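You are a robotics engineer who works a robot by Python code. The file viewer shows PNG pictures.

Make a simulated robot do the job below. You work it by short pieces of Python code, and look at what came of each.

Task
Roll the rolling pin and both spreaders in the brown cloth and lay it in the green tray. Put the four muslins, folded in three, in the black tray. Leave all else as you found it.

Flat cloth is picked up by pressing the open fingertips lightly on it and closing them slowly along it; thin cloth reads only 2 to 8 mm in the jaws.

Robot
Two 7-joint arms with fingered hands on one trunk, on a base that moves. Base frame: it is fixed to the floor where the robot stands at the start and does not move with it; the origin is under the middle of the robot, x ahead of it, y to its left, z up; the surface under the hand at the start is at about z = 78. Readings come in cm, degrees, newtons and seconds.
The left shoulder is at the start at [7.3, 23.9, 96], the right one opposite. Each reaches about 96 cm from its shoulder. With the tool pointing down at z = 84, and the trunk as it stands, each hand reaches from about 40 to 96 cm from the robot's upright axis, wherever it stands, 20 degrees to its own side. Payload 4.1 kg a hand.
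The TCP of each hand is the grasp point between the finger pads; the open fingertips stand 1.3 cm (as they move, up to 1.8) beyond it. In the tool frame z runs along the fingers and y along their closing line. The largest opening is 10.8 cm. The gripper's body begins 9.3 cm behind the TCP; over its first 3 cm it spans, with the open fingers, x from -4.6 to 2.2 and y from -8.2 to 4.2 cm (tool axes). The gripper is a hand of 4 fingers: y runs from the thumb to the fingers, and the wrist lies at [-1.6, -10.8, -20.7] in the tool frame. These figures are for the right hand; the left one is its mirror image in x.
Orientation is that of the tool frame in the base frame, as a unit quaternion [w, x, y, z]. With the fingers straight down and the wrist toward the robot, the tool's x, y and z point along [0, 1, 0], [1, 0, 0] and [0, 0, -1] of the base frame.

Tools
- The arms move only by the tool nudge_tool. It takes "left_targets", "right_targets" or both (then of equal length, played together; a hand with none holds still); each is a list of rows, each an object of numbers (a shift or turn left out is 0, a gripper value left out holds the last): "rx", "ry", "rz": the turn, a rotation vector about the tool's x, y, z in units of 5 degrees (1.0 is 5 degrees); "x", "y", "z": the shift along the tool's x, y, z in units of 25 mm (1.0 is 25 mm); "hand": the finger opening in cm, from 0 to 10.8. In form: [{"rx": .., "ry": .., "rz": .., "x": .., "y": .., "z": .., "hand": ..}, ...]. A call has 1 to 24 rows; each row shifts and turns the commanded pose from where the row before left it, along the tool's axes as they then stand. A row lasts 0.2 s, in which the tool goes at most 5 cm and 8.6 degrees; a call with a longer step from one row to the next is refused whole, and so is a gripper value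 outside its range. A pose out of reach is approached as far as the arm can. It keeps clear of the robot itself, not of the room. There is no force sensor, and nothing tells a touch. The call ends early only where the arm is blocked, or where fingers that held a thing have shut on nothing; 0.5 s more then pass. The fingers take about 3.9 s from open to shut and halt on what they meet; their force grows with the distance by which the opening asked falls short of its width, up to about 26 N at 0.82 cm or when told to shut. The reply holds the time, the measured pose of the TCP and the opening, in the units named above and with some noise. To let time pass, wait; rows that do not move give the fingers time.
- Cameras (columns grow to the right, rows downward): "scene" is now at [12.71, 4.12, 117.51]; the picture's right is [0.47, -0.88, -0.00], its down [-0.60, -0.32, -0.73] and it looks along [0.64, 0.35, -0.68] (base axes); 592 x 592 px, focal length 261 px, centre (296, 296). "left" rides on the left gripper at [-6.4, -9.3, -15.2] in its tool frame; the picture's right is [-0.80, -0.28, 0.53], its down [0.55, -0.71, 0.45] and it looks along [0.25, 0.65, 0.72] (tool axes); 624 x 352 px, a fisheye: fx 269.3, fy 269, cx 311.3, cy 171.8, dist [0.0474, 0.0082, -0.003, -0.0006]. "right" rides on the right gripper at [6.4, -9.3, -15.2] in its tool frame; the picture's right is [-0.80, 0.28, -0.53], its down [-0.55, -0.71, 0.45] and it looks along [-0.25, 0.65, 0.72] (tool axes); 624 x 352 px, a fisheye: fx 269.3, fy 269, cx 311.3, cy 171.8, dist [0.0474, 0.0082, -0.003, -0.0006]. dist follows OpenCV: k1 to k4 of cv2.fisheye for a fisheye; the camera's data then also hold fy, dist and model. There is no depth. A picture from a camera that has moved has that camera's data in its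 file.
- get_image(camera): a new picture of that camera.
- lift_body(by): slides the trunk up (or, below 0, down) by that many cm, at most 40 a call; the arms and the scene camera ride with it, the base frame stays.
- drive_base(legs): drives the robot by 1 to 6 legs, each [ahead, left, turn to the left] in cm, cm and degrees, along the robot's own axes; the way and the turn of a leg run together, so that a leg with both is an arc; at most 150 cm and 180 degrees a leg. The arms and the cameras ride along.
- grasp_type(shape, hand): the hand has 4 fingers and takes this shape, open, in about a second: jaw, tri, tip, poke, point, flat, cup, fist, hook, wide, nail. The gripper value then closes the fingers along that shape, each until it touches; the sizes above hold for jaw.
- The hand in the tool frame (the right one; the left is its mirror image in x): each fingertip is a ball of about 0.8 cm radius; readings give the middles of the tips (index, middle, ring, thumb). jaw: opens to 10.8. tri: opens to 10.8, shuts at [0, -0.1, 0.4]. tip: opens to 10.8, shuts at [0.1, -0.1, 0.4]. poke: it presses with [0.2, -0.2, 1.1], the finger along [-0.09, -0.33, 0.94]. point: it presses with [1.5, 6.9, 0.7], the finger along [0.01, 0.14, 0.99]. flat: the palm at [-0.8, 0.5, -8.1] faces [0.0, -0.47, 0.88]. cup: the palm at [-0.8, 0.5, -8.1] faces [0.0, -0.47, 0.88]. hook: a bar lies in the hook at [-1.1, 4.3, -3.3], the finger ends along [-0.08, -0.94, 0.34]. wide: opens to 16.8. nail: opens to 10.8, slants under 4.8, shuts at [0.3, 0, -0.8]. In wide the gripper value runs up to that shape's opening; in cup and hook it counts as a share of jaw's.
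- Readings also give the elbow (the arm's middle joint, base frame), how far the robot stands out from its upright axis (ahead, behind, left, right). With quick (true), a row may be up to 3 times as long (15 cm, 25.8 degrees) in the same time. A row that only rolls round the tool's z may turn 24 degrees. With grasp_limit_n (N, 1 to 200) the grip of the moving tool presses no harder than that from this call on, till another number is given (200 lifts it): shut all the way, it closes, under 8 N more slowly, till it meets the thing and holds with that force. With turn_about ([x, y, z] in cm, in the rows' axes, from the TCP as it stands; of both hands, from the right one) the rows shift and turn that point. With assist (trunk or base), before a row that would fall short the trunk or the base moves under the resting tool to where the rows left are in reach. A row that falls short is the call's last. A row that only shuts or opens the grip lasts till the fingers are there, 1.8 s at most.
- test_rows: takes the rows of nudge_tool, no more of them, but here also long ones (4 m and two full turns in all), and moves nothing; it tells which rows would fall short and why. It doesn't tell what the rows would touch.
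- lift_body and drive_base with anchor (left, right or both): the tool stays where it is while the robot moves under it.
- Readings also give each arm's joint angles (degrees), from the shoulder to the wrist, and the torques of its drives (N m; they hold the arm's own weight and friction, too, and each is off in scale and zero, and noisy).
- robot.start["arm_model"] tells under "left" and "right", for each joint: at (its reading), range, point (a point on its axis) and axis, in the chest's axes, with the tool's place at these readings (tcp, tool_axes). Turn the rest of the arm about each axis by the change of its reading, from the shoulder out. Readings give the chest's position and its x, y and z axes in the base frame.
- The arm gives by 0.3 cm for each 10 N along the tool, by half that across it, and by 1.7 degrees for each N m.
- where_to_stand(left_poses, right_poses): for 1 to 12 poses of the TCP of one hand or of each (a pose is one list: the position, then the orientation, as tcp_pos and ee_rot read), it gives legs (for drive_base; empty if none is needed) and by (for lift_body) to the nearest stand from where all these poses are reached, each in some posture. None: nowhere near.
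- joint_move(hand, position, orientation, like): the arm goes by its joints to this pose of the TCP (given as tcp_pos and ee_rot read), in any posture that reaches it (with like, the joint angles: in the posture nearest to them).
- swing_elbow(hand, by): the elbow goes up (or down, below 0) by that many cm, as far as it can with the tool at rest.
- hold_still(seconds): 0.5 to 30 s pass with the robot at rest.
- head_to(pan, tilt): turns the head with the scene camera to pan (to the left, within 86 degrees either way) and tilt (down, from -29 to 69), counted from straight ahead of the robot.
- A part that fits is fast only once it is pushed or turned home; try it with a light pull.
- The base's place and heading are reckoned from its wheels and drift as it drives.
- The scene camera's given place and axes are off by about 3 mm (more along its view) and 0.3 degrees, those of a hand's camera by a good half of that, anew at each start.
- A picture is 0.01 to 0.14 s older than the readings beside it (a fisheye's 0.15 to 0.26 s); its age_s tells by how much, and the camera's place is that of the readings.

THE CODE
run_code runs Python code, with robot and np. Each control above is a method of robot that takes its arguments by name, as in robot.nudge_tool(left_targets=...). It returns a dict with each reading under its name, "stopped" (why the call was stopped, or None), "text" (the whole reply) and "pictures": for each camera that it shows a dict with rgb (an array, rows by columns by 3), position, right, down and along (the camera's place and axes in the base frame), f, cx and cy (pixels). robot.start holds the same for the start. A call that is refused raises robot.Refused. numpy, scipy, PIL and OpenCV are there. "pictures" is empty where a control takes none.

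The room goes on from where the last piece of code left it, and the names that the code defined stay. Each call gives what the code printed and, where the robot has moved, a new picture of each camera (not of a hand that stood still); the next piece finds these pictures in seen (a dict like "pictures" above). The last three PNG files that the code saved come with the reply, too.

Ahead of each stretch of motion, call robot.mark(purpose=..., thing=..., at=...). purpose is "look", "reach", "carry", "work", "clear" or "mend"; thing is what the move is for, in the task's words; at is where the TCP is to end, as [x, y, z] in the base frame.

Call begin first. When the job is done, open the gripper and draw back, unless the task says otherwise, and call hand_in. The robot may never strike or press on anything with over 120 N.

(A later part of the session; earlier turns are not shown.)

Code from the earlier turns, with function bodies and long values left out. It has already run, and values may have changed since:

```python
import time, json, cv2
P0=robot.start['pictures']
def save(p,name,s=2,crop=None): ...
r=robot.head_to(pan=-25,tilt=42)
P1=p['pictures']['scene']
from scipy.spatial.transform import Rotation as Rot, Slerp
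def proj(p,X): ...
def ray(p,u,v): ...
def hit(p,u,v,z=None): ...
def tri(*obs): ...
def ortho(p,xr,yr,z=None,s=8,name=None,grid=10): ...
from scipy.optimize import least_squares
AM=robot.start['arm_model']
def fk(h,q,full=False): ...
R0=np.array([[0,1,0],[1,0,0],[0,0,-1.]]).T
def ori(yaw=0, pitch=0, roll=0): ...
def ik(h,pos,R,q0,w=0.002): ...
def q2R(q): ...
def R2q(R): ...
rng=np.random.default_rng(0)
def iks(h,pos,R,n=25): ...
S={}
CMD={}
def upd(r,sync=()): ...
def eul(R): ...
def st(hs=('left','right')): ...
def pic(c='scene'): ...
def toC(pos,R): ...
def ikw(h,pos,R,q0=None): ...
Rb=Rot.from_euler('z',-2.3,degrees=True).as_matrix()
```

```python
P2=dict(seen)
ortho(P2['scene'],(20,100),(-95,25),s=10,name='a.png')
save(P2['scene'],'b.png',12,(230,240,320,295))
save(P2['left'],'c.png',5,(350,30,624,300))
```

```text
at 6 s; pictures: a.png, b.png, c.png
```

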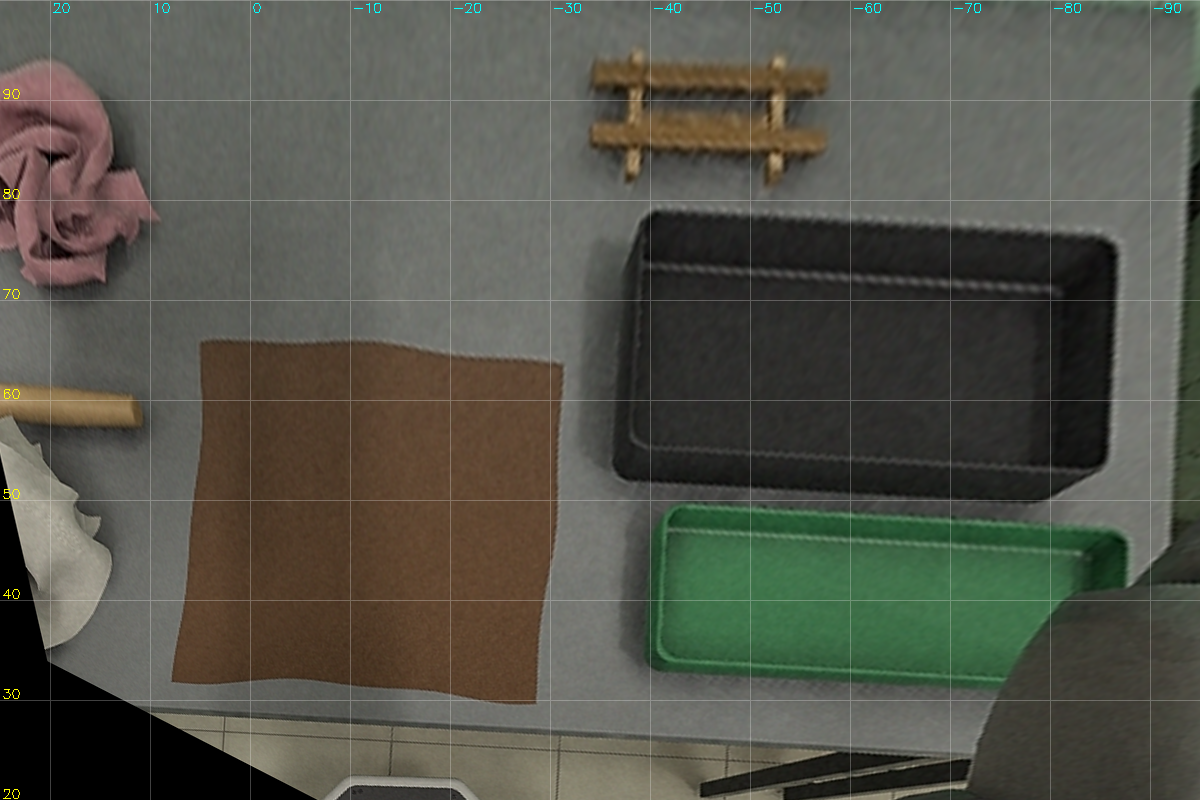

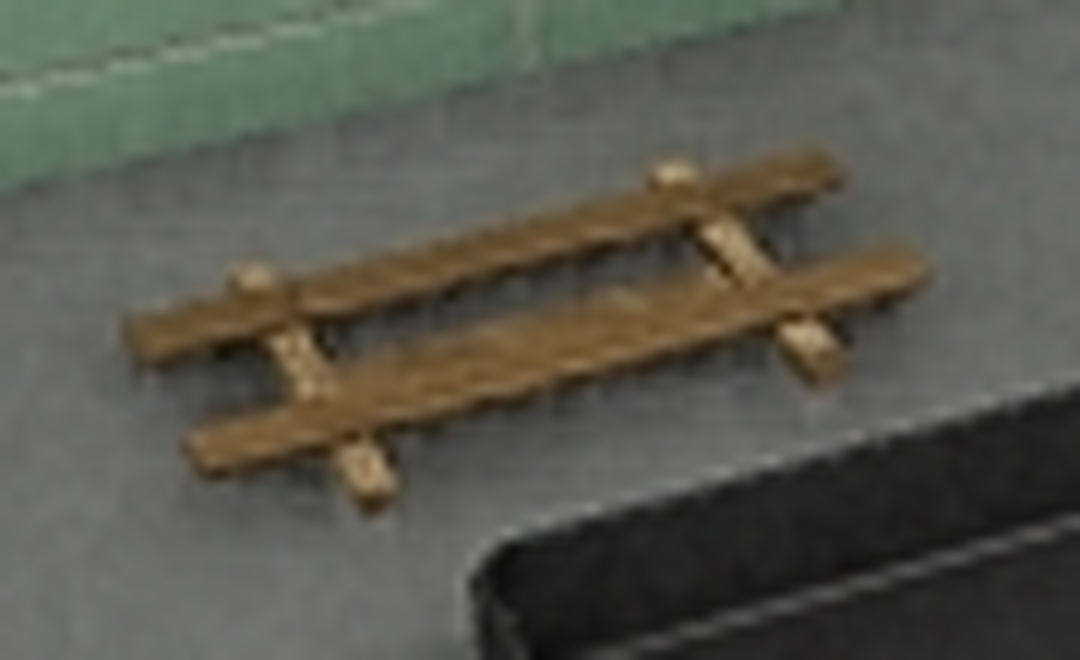

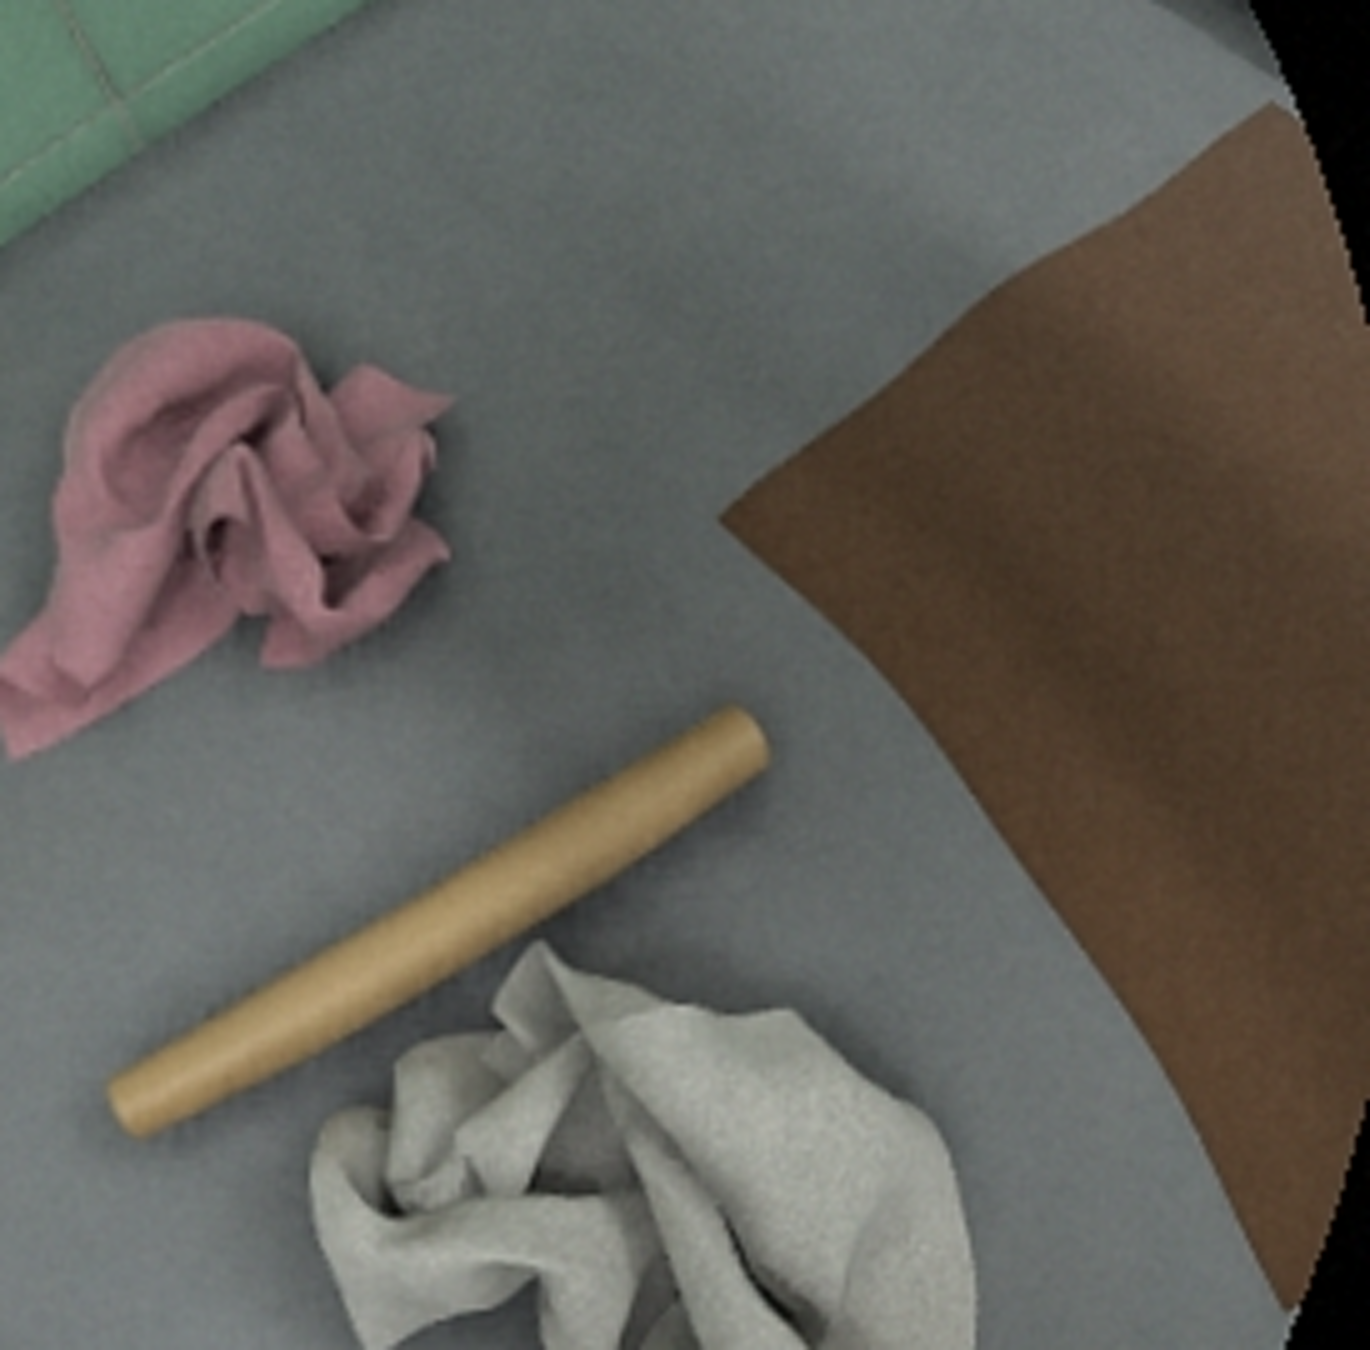

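```python
s2=P2['scene']; l2=P2['left']
def cp(u,v,s,x0,y0): return (x0+(u+.5)/s-.5, y0+(v+.5)/s-.5)
print('corner',tri((s2,120.5,369.5),(l2,*cp(719,519,5,350,30)),(P2['right'],99,223.5)))
pR=hit(l2,*cp(750,733,5,350,30),79.5); pL=hit(l2,*cp(122,1110,5,350,30),79.5); print('pin',pR,pL,np.linalg.norm(pR-pL))
a=hit(l2,*cp(430,882,5,350,30),79.5); b=hit(l2,*cp(470,957,5,350,30),79.5); print('pin mid',a,b,np.linalg.norm(a-b))
print('pinR tri',tri((l2,*cp(750,733,5,350,30)),(s2,86,408.5),(P2['right'],49,240)))
print('white tip',tri((l2,*cp(542,941,5,350,30)),(s2,13,438)))
c=lambda u,v:cp(u,v,12,230,240)
print('near stick L',tri((s2,*c(198,455)),(P2['right'],300.5,237.5)),tri((s2,*c(198,455)),(P1,*cp(163,309,6,260,170))))
print('far stick L',tri((s2,*c(137,340)),(P2['right'],305,217)),tri((s2,*c(137,340)),(P1,*cp(122,265,6,260,170))))
for u,v in [(198,452),(922,262),(137,337),(830,165),(500,325),(530,385)]: print(hit(s2,*c(u,v),79.7).round(2))
save(P2['right'],'a.png',14,(285,200,345,270))

def path(h,wps,start=None):
    # wps: (pos,R or None,hand or None,n rows); positions joined by a smooth spline when smooth
    p,R=start or CMD[h]; out=[]
    for pos,Rn,hand,n in wps:
        pos=p if pos is None else np.array(pos,float); Rn=R if Rn is None else Rn
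        sl=Slerp([0,1],Rot.from_matrix([R,Rn]))
        for i in range(1,n+1): out.append((p+(pos-p)*i/n,sl(i/n).as_matrix(),hand))
        p,R=pos,Rn
    return out
def torows(h,poses):
    p,R=CMD[h]; rows=[]
    for pn,Rn,hand in poses:
        d=R.T@(pn-p)/2.5; w=np.degrees(Rot.from_matrix(R.T@Rn).as_rotvec())/5
        row=dict(x=d[0],y=d[1],z=d[2],rx=w[0],ry=w[1],rz=w[2]); row={k:float(v) for k,v in row.items()}
        if hand is not None: row['hand']=float(hand)
        rows.append(row); p,R=pn,Rn
    return rows
def go(left=None,right=None,test=False,**kw):
    # left/right: lists of poses (pos,R,hand)
    P={h:list(v) for h,v in (('left',left),('right',right)) if v}
    n=max(len(v) for v in P.values())
    for v in P.values(): v+= [(v[-1][0],v[-1][1],None)]*(n-len(v))
    if test:
        r=robot.test_rows(**{h+'_targets':torows(h,v[:24]) for h,v in P.items()}); print(r['text']); return r
    k=int(np.ceil(n/24)); m=int(np.ceil(n/k))
    for i in range(0,n,m):
        r=upd(robot.nudge_tool(**{h+'_targets':torows(h,v[i:i+m]) for h,v in P.items()},**kw))
        for h,v in P.items(): CMD[h]=v[i:i+m][-1][:2]
        if r['stopped']:
            print('STOPPED:',r['stopped']); upd(r,tuple(P)); break
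    return r
```

```text
corner (array([65.9 ,  4.69, 78.02]), [0.08, 0.17, 0.1])
pin [58.0177866 10.4527584 79.5      ] [59.72186995 36.32835098 79.5       ] 25.931644594316168
pin mid [60.60111992 22.72638466 79.5       ] [57.473181   23.10522811 79.5       ] 3.150797398923848
pinR tri (array([57.78, 10.54, 79.36]), [0.29, 0.31, 0.11])
white tip (array([55.7 , 21.14, 81.53]), [0.16, 0.16])
near stick L (array([ 84.99, -34.07,  79.34]), [0.2, 0.2]) (array([ 84.9 , -33.85,  79.33]), [0.04, 0.04])
far stick L (array([ 90.81, -33.93,  79.3 ]), [0.16, 0.16]) (array([ 91.35, -34.14,  79.05]), [0.06, 0.06])
[ 84.51 -33.8   79.7 ]
[ 83.54 -56.36  79.7 ]
[ 90.52 -34.01  79.7 ]
[ 89.53 -56.36  79.7 ]
[ 86.29 -43.71  79.7 ]
[ 83.19 -43.32  79.7 ]
at 6 s; pictures: a.png
```

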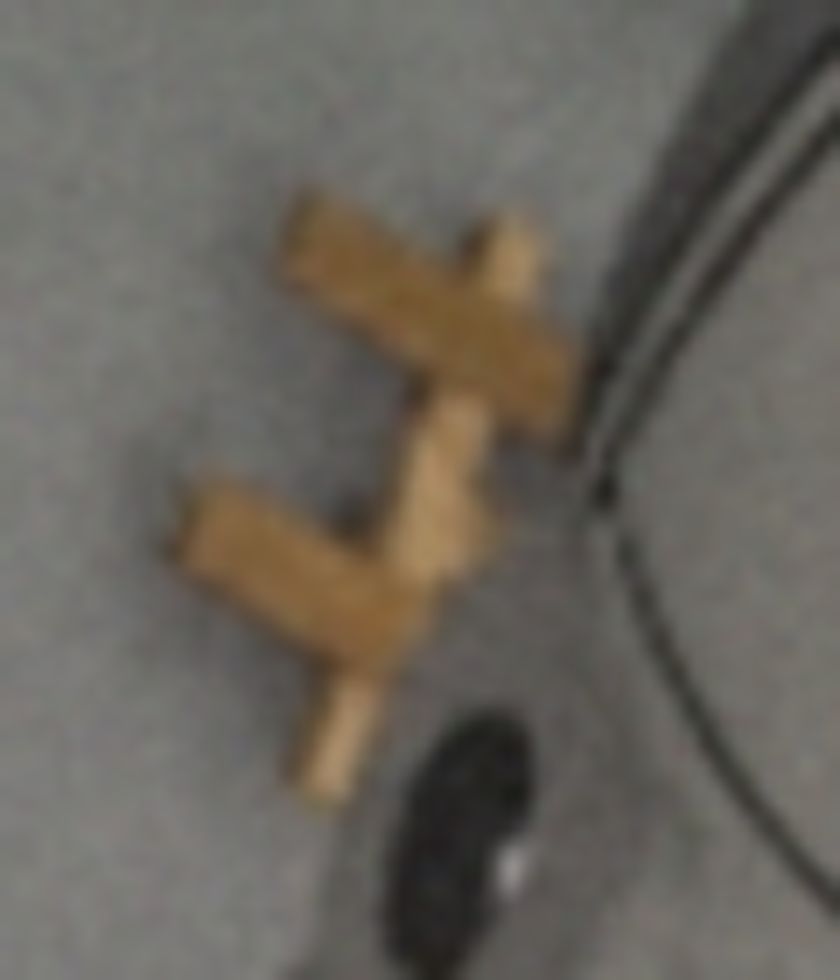

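```python
def jpath(h,q1):
    q0=np.array(S[h+'_joint angles']); C=np.array(S['chest axes']).T
    for t in np.linspace(0,1,9):
        T,A,pts=fk(h,q0+(q1-q0)*t,True); print((C@T+S['chest position']).round(),(C@pts[3]+S['chest position']).round())
q,e,el=ikw('right',(78,-43,97),ori(-2.4),[60,50,-70,85,45,-55,55]); print(q,e,el); jpath('right',q)
for pos in [(84.4,-45.2,79.7),(90.5,-45.2,79.7),(56,-12,79.5)]:
    print(ikw('right',pos,ori(-2.4),q))
```

```text
[ 71.9  59.8 -62.7  96.7  59.4 -70.2  56. ] 0.0 [ 39. -63. 113.]
[ 66. -18. 118.] [ 43. -49. 132.]
[ 62.  -8. 119.] [ 43. -51. 129.]
[ 60.  -3. 126.] [ 43. -53. 127.]
[ 65.  -5. 135.] [ 43. -55. 124.]
[ 73. -11. 138.] [ 43. -57. 122.]
[ 82. -21. 134.] [ 42. -58. 119.]
[ 87. -31. 124.] [ 41. -60. 117.]
[ 85. -39. 110.] [ 40. -62. 115.]
[ 78. -43.  97.] [ 39. -63. 113.]
(array([ 63.4,  46.8, -68.6,  72.6,  51.8, -51.8,  49.7]), np.float64(0.0), array([ 42., -58., 104.]))
(array([ 69.8,  35. , -69.6,  47.1,  62.1, -46.7,  34.4]), np.float64(0.0), array([ 46., -50., 105.]))
(array([  59.9,   26.7,  -78.4,  121.1,   25.8, -100.4,   99.5]), np.float64(0.0), array([ 44., -47.,  96.]))
at 6 s; pictures: none, as the robot has not moved
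```

```python
robot.mark(purpose='reach',thing='near spreader and rolling pin',at=[84.4,-45.2,86])
upd(robot.joint_move(hand='right',position=[78,-43,97],orientation=R2q(ori(-2.4)),like=[float(v) for v in q]),('right',)); st()
def ease(h,pos,R=None,hand=None,n=None,start=None,via=None,v=4.0,w=7.0):
    # eased move, optionally bent through a Bezier control point(s)
    p0,Ra=start or CMD[h]; pos=np.array(p0 if pos is None else pos,float); R=Ra if R is None else R
    C=[p0]+([np.array(a,float) for a in via] if via is not None else [])+[pos]
    def bez(t):
        B=list(C)
        while len(B)>1: B=[a+(b-a)*t for a,b in zip(B,B[1:])]
        return B[0]
    ts=np.linspace(0,1,200); X=np.array([bez(t) for t in ts]); L=np.r_[0,np.cumsum(np.linalg.norm(np.diff(X,axis=0),axis=1))]
    ang=np.degrees(Rot.from_matrix(Ra.T@R).magnitude())
    if n is None: n=int(max(2,np.ceil(1.2*max(L[-1]/v,ang/w))))
    wt=np.minimum(1,np.minimum(np.arange(n)+1,n-np.arange(n))/2.) if n>=4 else np.ones(n)
    s=np.cumsum(wt)/wt.sum(); sl=Slerp([0,1],Rot.from_matrix([Ra,R]))
    return [(bez(np.interp(u*L[-1],L,ts)) if L[-1]>1e-6 else pos,sl(min(u,1)).as_matrix(),hand) for u in s]
def seq(h,*steps):
    out=[]; s=CMD[h]
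    for k in steps:
        out+=ease(h,start=s,**k); s=out[-1][:2]
    return out
def hold(P,n,hand=None): return P+[(P[-1][0],P[-1][1],hand)]*n
go(left=ease('left',(59.0,27.5,87),ori(-3.8),5.2,n=9,via=[(59,27.5,100)]),right=ease('right',(84.4,-45.2,85),ori(-2.4),4.0,n=9,via=[(84.4,-45.2,94)])); st()
print(S['left_fingertips'],S['right_fingertips'])
```

```text
t 10.0 base [2.77, -13.46, -2.4] chest [3.1, -13.39, 111.92]
left [52.12, 32.42, 110.14] [-2.1 -0.1 -0.2] open 10.75 err [ 0.11 -0.39  0.12] q [8.0, 85.0, 29.0, 129.0, 85.0, -92.0, 38.0] elb [16.7, 48.1, 110.8]
right [77.96, -42.99, 97.02] [-2.3 -0.1 -0.2] open 10.79 err [0. 0. 0.] q [71.0, 60.0, -61.0, 98.0, 59.0, -72.0, 56.0] elb [38.9, -63.5, 112.3]
t 13.0 base [2.76, -13.46, -2.4] chest [3.15, -13.41, 111.89]
left [58.98, 27.14, 87.24] [-3.6  0.2  0.1] open 5.17 err [-0.02 -0.36  0.24] q [9.0, 72.0, -10.0, 129.0, 50.0, -72.0, 43.0] elb [18.8, 45.9, 100.3]
right [84.46, -45.18, 84.99] [-2.8 -0.1  0.2] open 3.93 err [ 0.06  0.02 -0.01] q [66.0, 49.0, -64.0, 77.0, 54.0, -58.0, 49.0] elb [41.5, -59.4, 106.2]
[[-0.82, 3.31, 0.39], [1.01, 3.41, 0.45], [2.7, 3.42, 0.01], [0.29, -3.47, 0.31]] [[0.92, 2.85, 0.53], [-0.94, 2.81, 0.39], [-2.73, 2.76, 0.03], [-0.18, -2.78, 0.3]]
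at 13 s; pictures: scene, right, left
```

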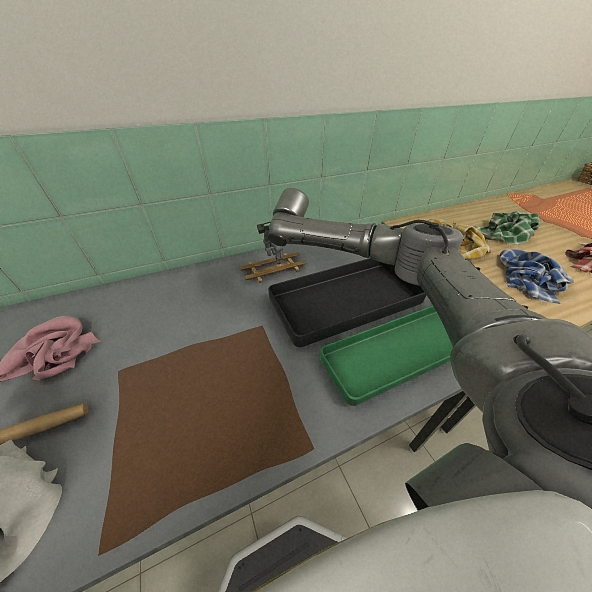

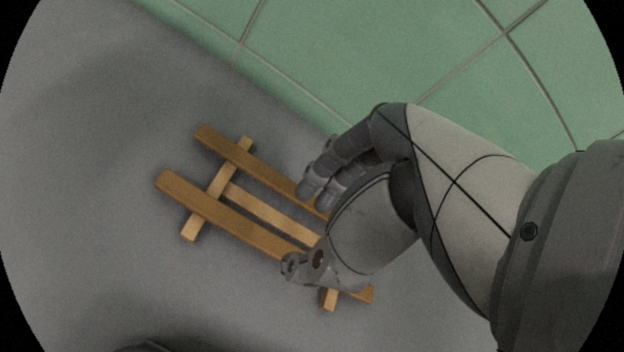

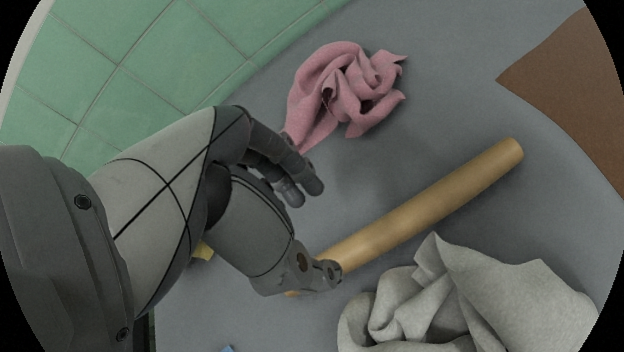

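```python
P3=dict(seen)
ortho(P3['right'],(76,98),(-60,-30),z=79.5,s=36,grid=2,name='a.png')
ortho(P3['left'],(46,68),(6,40),z=79.55,s=32,grid=2,name='b.png')
save(P3['right'],'c.png',5,(140,110,390,320))
```

```text
at 13 s; pictures: a.png, b.png, c.png
```

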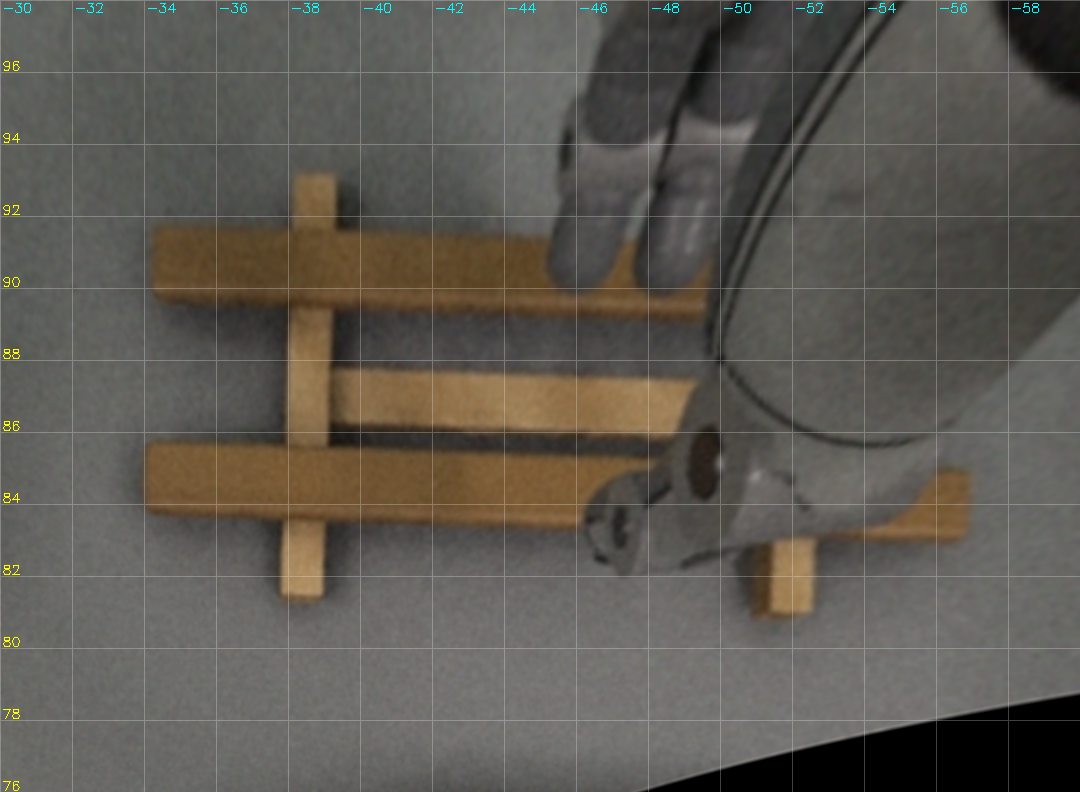

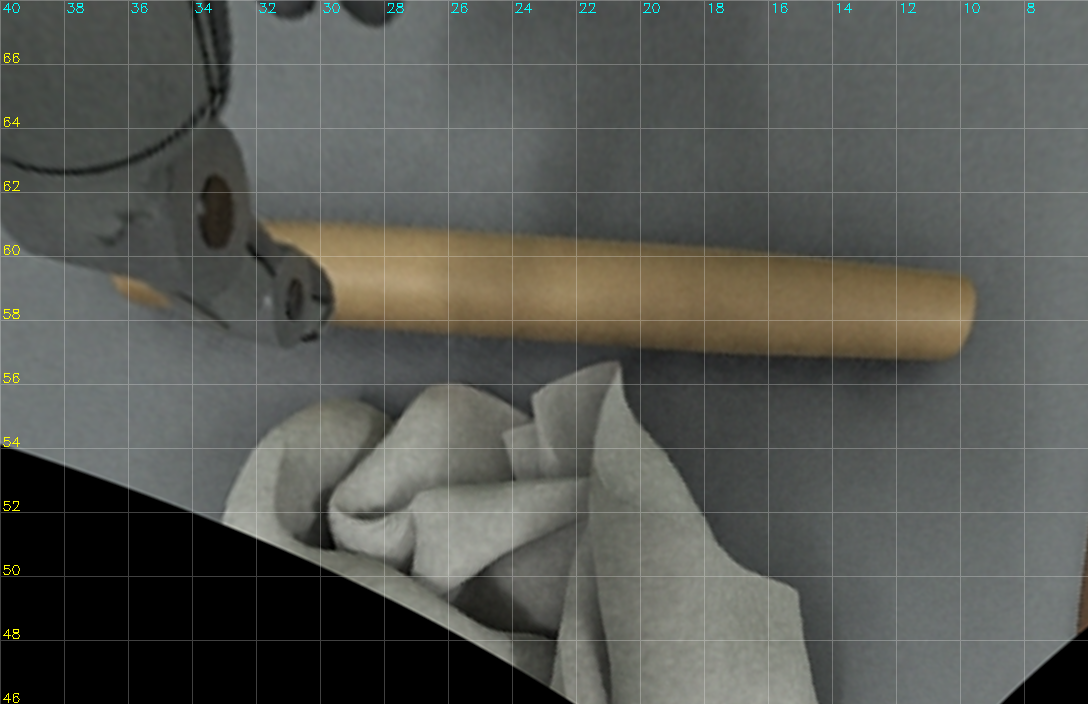

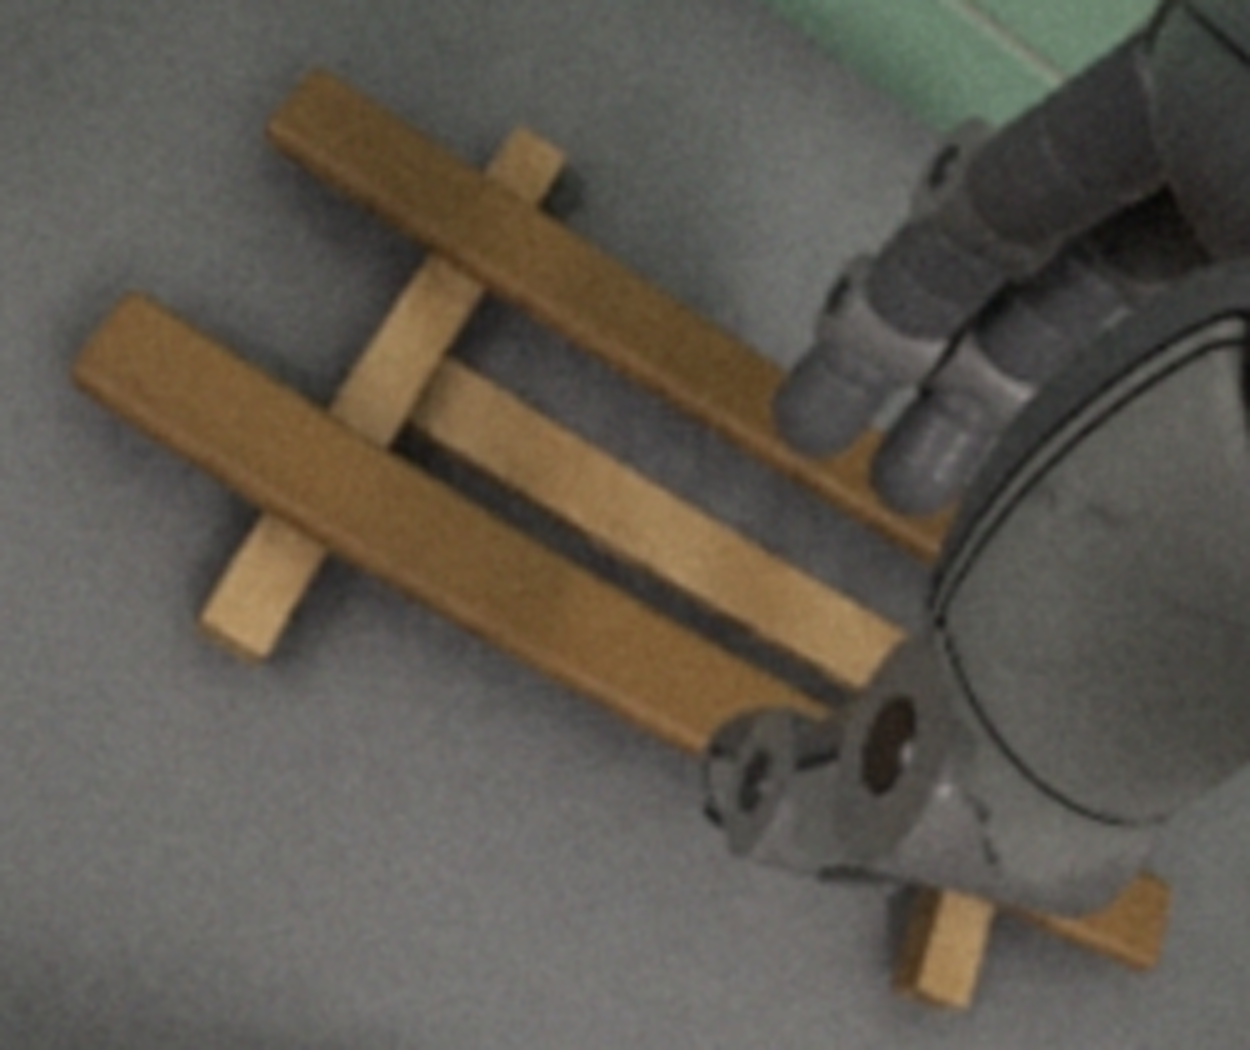

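```python
upd(dict(S),('left',))
robot.mark(purpose='reach',thing='near spreader and rolling pin',at=[84.4,-45.2,79.8])
L=ease('left',(59.3,26.0,79.75),ori(-3.7),4.4,n=5); Rr=ease('right',(84.4,-45.0,79.8),ori(-2.3),3.3,n=5)
go(left=hold(L,1,0),right=hold(Rr,1,0),grasp_limit_n=10); st()
print(S['left_fingertips'],S['right_fingertips'])
```

```text
t 16.1 base [2.76, -13.46, -2.4] chest [3.12, -13.41, 111.89]
left [59.21, 26.05, 79.76] [-4.1 -0.4  0.2] open 2.36 err [-0.09  0.05  0.01] q [7.0, 65.0, -17.0, 125.0, 41.0, -68.0, 42.0] elb [18.4, 44.1, 95.6]
right [84.49, -44.96, 79.81] [-2.8 -0.1  0.2] open 1.6 err [0.09 0.04 0.01] q [62.0, 46.0, -65.0, 74.0, 50.0, -54.0, 50.0] elb [41.3, -58.4, 103.2]
[[-0.9, 1.86, 0.49], [1.02, 1.75, 0.42], [2.67, 1.83, 0.05], [0.12, -2.34, 0.26]] [[0.82, 1.28, 0.45], [-1.02, 1.24, 0.43], [-2.71, 1.24, 0.13], [-0.05, -1.85, 0.32]]
at 16 s; pictures: scene, right, left
```

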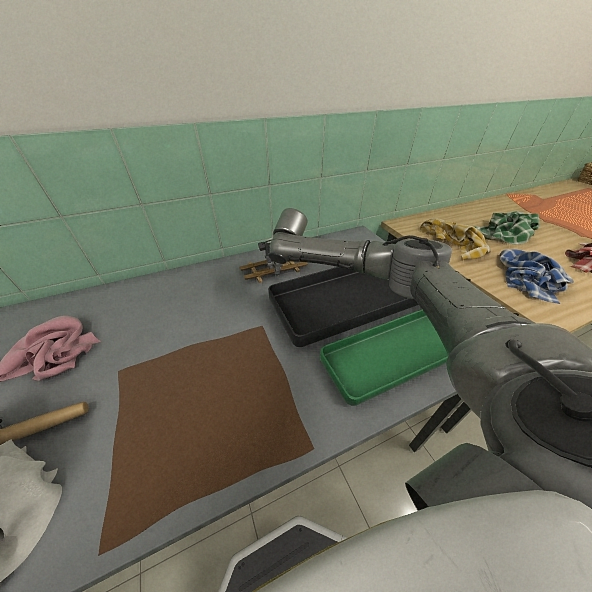

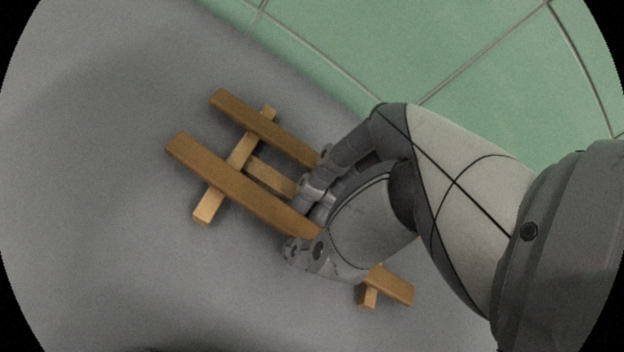

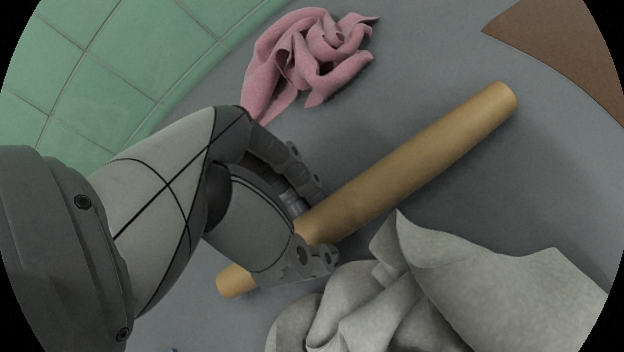

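```python
robot.mark(purpose='carry',thing='first spreader',at=[56.8,-12.2,79.6])
Rr=ease('right',(56.8,-12.15,79.6),ori(-3.3),via=[(84.4,-45,96),(56.8,-12.15,98)],n=18)
L=ease('left',(57,23,91),ori(-3.7,10),via=[(59.6,26,88)],n=10)
go(left=L,right=Rr); st()
```

```text
t 20.2 base [2.77, -13.46, -2.4] chest [3.09, -13.29, 111.96]
left [56.95, 23.04, 90.98] [-4.1  9.8 -0.1] open 2.43 err [-0.05  0.04 -0.02] q [5.0, 70.0, -7.0, 140.0, 40.0, -73.0, 50.0] elb [17.2, 45.7, 98.8]
right [56.97, -11.98, 79.66] [-3.3  0.1  0.2] open 1.56 err [0.17 0.17 0.06] q [63.0, 28.0, -81.0, 120.0, 28.0, -99.0, 103.0] elb [44.8, -47.2, 98.3]
at 20 s; pictures: scene, right, left
```

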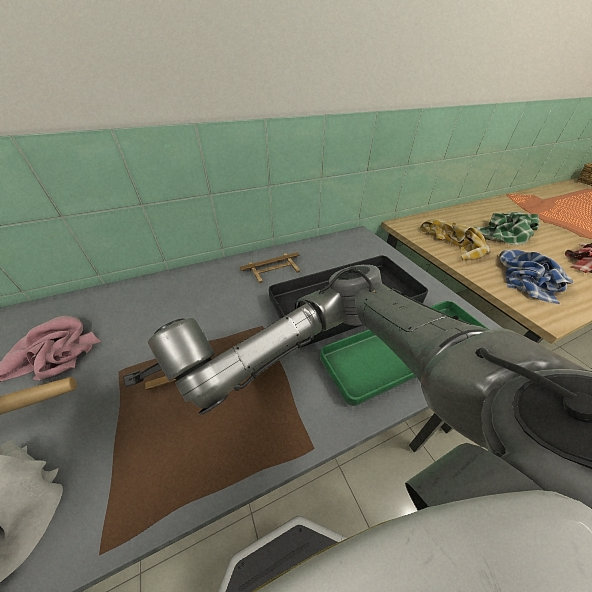

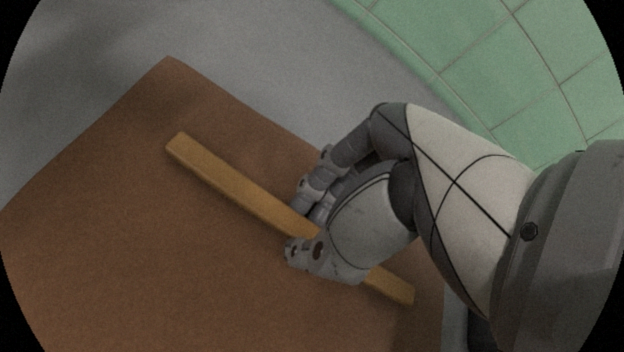

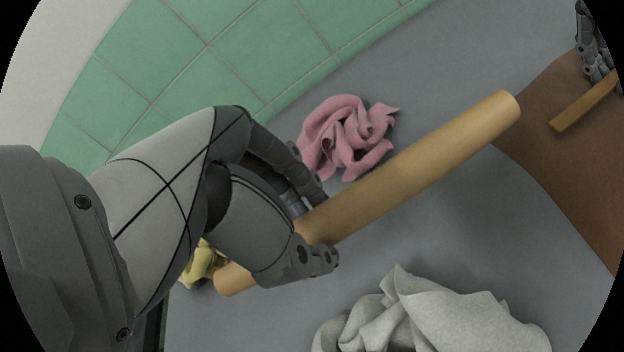

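```python
Rr=hold(ease('right',(56.7,-12.25,79.35),n=1),1,3.3)
go(right=Rr)
robot.mark(purpose='reach',thing='second spreader',at=[90.4,-45,79.8])
Rr=ease('right',(90.35,-45.0,82.5),ori(-2.0),via=[(56.7,-12.2,98),(90.35,-45,97)],n=17)
Rr+=ease('right',(90.35,-45.0,79.8),start=Rr[-1][:2],n=3)
go(right=hold(Rr,1,0)); st(['right'])
print(S['right_fingertips'])
```

```text
t 28.2 base [2.77, -13.46, -2.4] chest [3.14, -13.36, 111.9]
right [90.44, -45.01, 79.88] [-2.3 -0.   0.2] open 1.25 err [ 0.09 -0.01  0.08] q [68.0, 36.0, -65.0, 50.0, 58.0, -49.0, 35.0] elb [45.4, -51.4, 104.0]
[[0.85, 1.15, 0.49], [-0.92, 1.22, 0.42], [-2.75, 1.27, -0.03], [-0.14, -1.92, 0.21]]
at 28 s; pictures: scene, right
```

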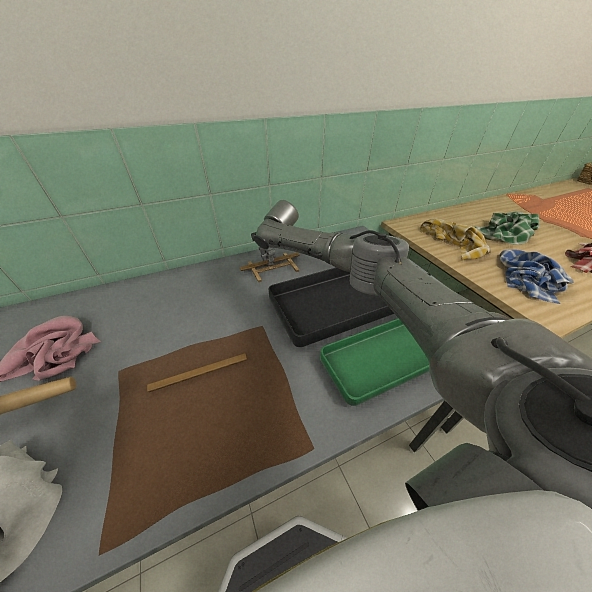

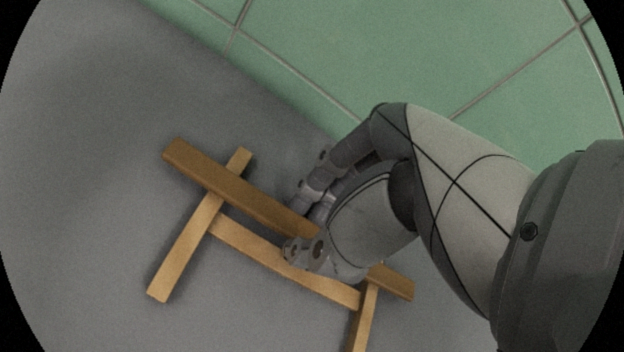

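```python
P4=dict(seen)
ortho(P4['scene'],(26,70),(-36,12),z=78.5,s=22,grid=2,name='a.png')
save(P4['right'],'b.png',4,(140,110,430,330))
```

```text
at 28 s; pictures: a.png, b.png
```

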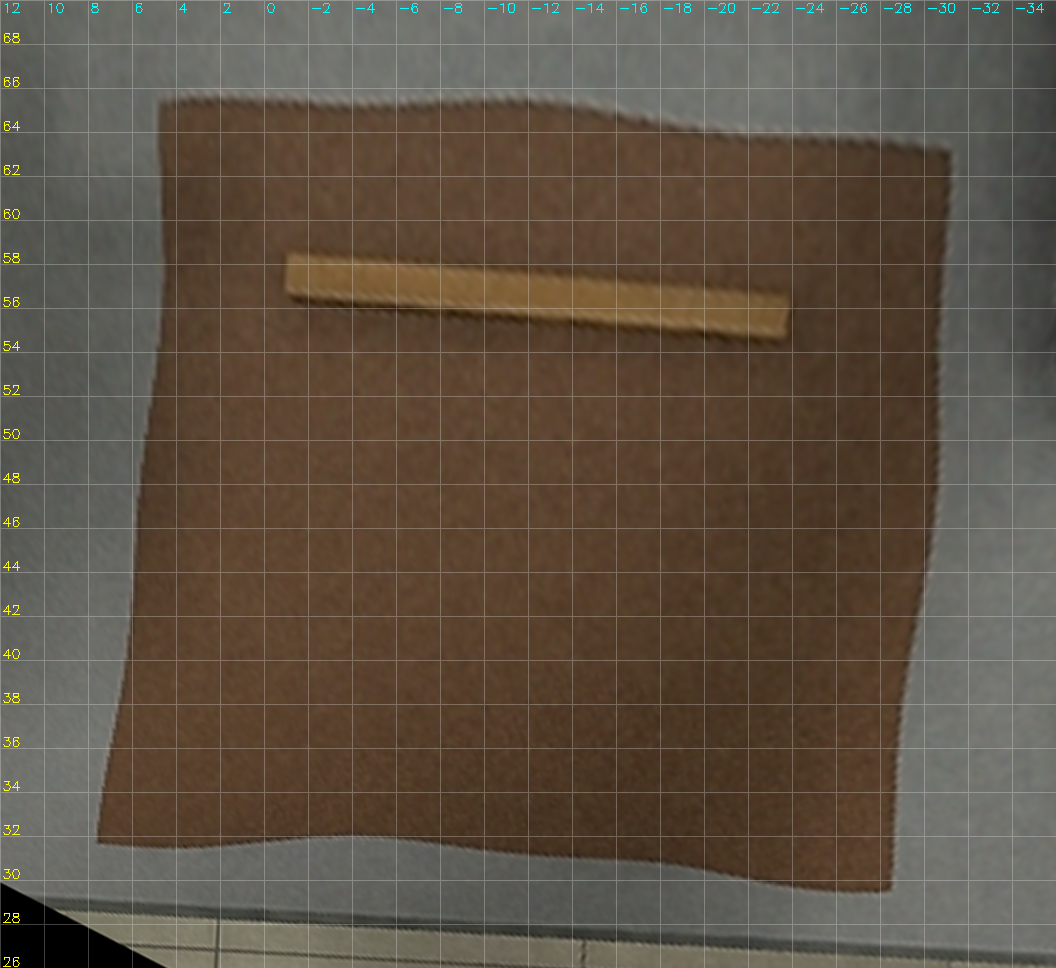

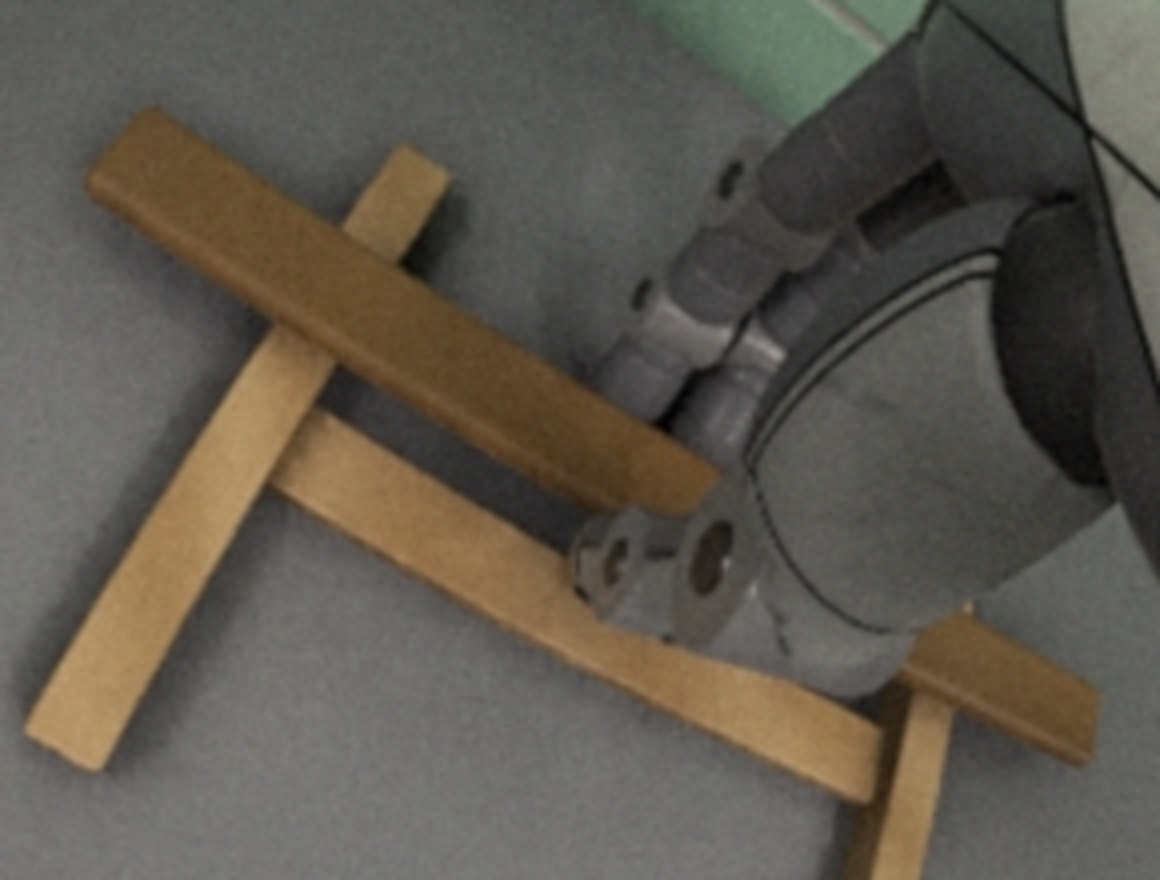

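```python
robot.mark(purpose='carry',thing='second spreader',at=[56.6,-12.1,79.5])
Rr=ease('right',(56.6,-12.15,81),ori(-4.3),via=[(90.35,-45,96),(56.6,-12.15,98)],n=18)
Rr+=ease('right',(56.6,-12.15,79.5),start=Rr[-1][:2],n=2)
go(right=hold(Rr,1,3.0)); st(['right'])
P5=pic('right')
robot.mark(purpose='carry',thing='rolling pin',at=[53.8,-9.6,82.5])
Rr=ease('right',(64,-36,93),ori(-3.5),via=[(56.6,-12.15,90)],n=10)
L=ease('left',(53.8,-9.6,82.5),ori(-4.2,12),via=[(54,-6,92)],n=13); L=[(CMD['left'][0],CMD['left'][1],None)]*3+L
go(left=L,right=Rr); st()
```

```text
t 33.9 base [2.76, -13.46, -2.4] chest [3.09, -13.29, 111.92]
right [56.81, -11.97, 79.61] [-4.6 -0.   0.2] open 3.14 err [0.21 0.18 0.11] q [63.0, 27.0, -81.0, 120.0, 28.0, -100.0, 104.0] elb [44.8, -47.0, 98.2]
STOPPED: stopped in row 8 (left hand): the arm was blocked; the commanded pose is now the measured one
STOPPED stopped in row 8 (left hand): the arm was blocked; the commanded pose is now the measured one
t 36.4 base [2.63, -13.11, -2.3] chest [3.02, -13.42, 111.9]
left [56.1, 15.57, 90.97] [-4.4 10.1 -0. ] open 2.51 err [0. 0. 0.] q [16.0, 31.0, -3.0, 144.0, 24.0, -106.0, 30.0] elb [25.4, 28.7, 81.5]
right [60.69, -25.21, 90.97] [-4.1  0.2  0.3] open 3.14 err [0. 0. 0.] q [66.0, 49.0, -66.0, 131.0, 43.0, -96.0, 92.0] elb [41.7, -59.1, 106.2]
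at 36 s; pictures: scene, right, left
```

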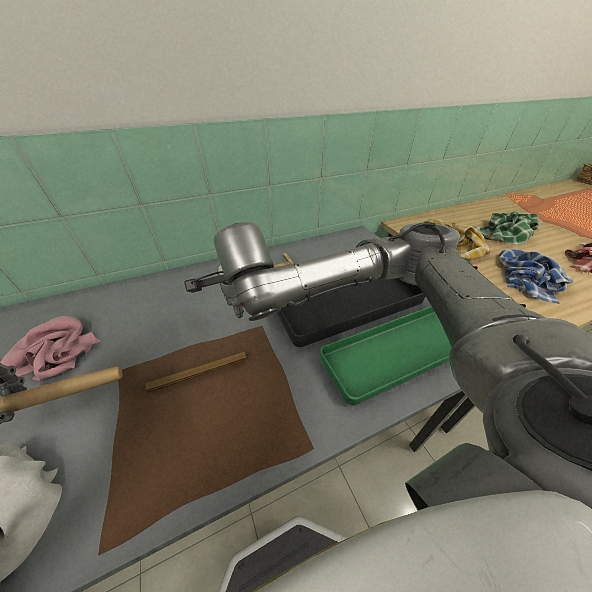

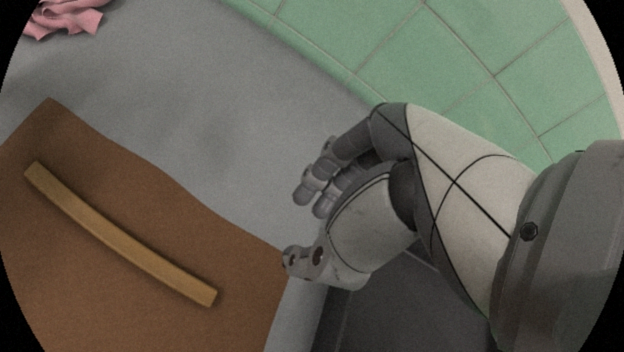

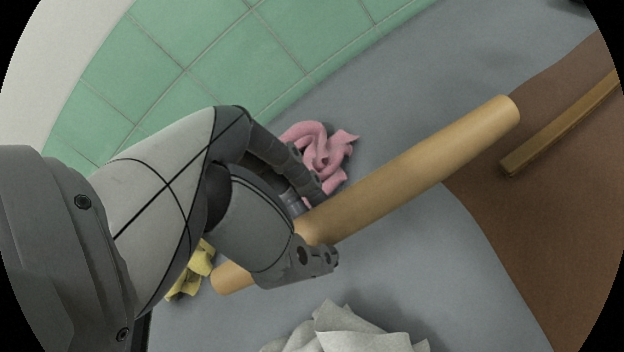

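```python
robot.mark(purpose='mend',thing='left elbow clear of the table',at=[43,16,101])
upd(robot.lift_body(by=10),('left','right'))
upd(robot.drive_base(legs=[[-14,1,-1]]),('left','right')); st()
time.sleep(1.0)
r=robot.test_rows(left_targets=torows('left',ease('left',(53.8,-9.6,82.5),ori(-4.2,12),n=13))); print(r['text'])
```

```text
t 40.1 base [-11.3, -11.86, -3.1] chest [-10.63, -11.81, 121.95]
left [42.78, 16.47, 100.9] [-5.2 10.2 -0. ] open 2.6 err [0. 0. 0.] q [16.0, 31.0, -3.0, 144.0, 24.0, -106.0, 29.0] elb [12.1, 29.9, 91.49]
right [46.83, -24.33, 100.9] [-4.9 -0.   0.3] open 3.14 err [0. 0. 0.] q [66.0, 49.0, -66.0, 131.0, 42.0, -96.0, 92.0] elb [27.3, -57.9, 116.3]
every row is in reach
left fingertips at the last pose, as now bent (base frame): [[55.5, -10.6, 82.4], [55.8, -8.8, 82.5], [55.8, -7.1, 82.9], [51.6, -9.4, 81.7]]
at 40 s; pictures: scene, right, left
```

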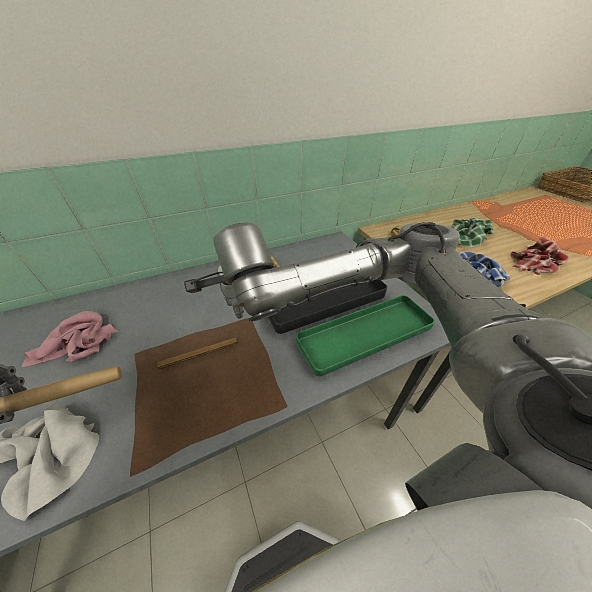

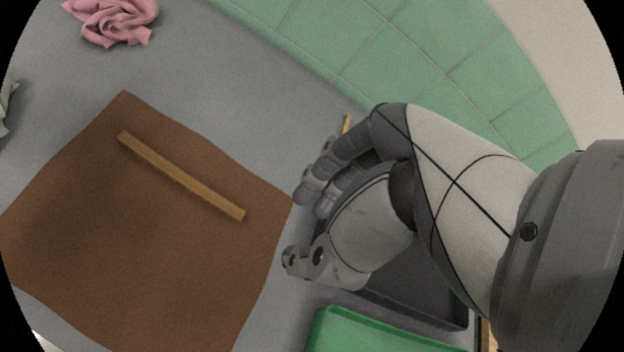

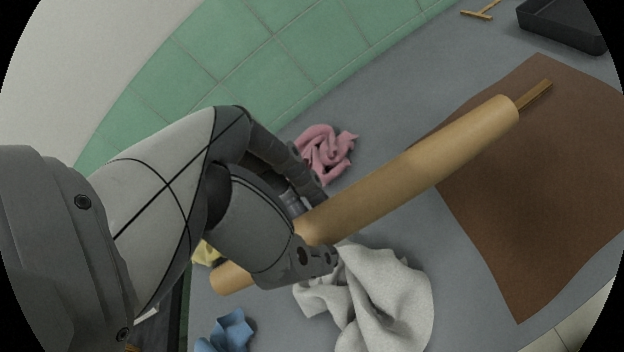

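```python
P6={c:pic(c) for c in ('scene','left','right')}
def sync(*hs):
    # tool pose from the hand camera's pose (no motion needed)
    for h in hs:
        p=pic(h); sg=1 if h=='right' else -1
        Cw=np.array([p['right'],p['down'],p['along']]).T
        R=Cw@CAM[h][1].T; U,_,V=np.linalg.svd(R); R=U@V
        CMD[h]=(p['position']-R@CAM[h][0],R)
CAM={}
for h in ('left','right'):
    p=P0[h]; R=q2R(robot.start[h+'_ee_rot']); t=np.array(robot.start[h+'_tcp_pos'])
    CAM[h]=(R.T@(p['position']-t),R.T@np.array([p['right'],p['down'],p['along']]).T); print(CAM[h][0])
sync('left','right'); print([(CMD[h][0].round(2),eul(CMD[h][1])) for h in CMD])
print('pin R',tri((P6['scene'],120,373.5),(P6['left'],510,106)))
ortho(P6['right'],(26,70),(-36,12),z=78.8,s=22,grid=2,name='a.png')
def chk(h,poses,step=3):
    q=S[h+'_joint angles']; out=[]
    for p,R,_ in poses[::-1][::step][::-1]:
        q,e,el=ikw(h,p,R,q); print(h,p.round(),q.round().tolist(),e,el)
chk('left',ease('left',(53.8,-9.6,80),ori(-4.2,12),via=[(54,-6,96)],n=13))
```

```text
[ -6.36163924  -9.29163924 -15.28789018]
[  6.46177121  -9.31224326 -15.12598553]
[(array([ 42.78,  16.47, 100.93]), array([-5.2, 10.2,  0.1])), (array([ 46.84, -24.34, 100.9 ]), array([-4.9, -0. ,  0.3]))]
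pin R (array([41.09,  0.71, 99.98]), [0.34, 0.34])
left [ 43.  15. 101.] [17.0, 30.0, -5.0, 143.0, 22.0, -106.0, 30.0] 0.0 [13. 29. 91.]
left [47.  7. 98.] [22.0, 24.0, -19.0, 134.0, 9.0, -102.0, 34.0] 0.0 [16. 24. 91.]
left [51. -1. 94.] [25.0, 17.0, -29.0, 122.0, -0.0, -95.0, 38.0] 0.0 [17. 19. 90.]
left [53. -7. 87.] [25.0, 12.0, -36.0, 109.0, -8.0, -84.0, 43.0] 0.0 [17. 16. 89.]
left [ 54. -10.  80.] [22.0, 10.0, -40.0, 98.0, -14.0, -73.0, 48.0] 0.0 [15. 14. 88.]
at 40 s; pictures: a.png
```

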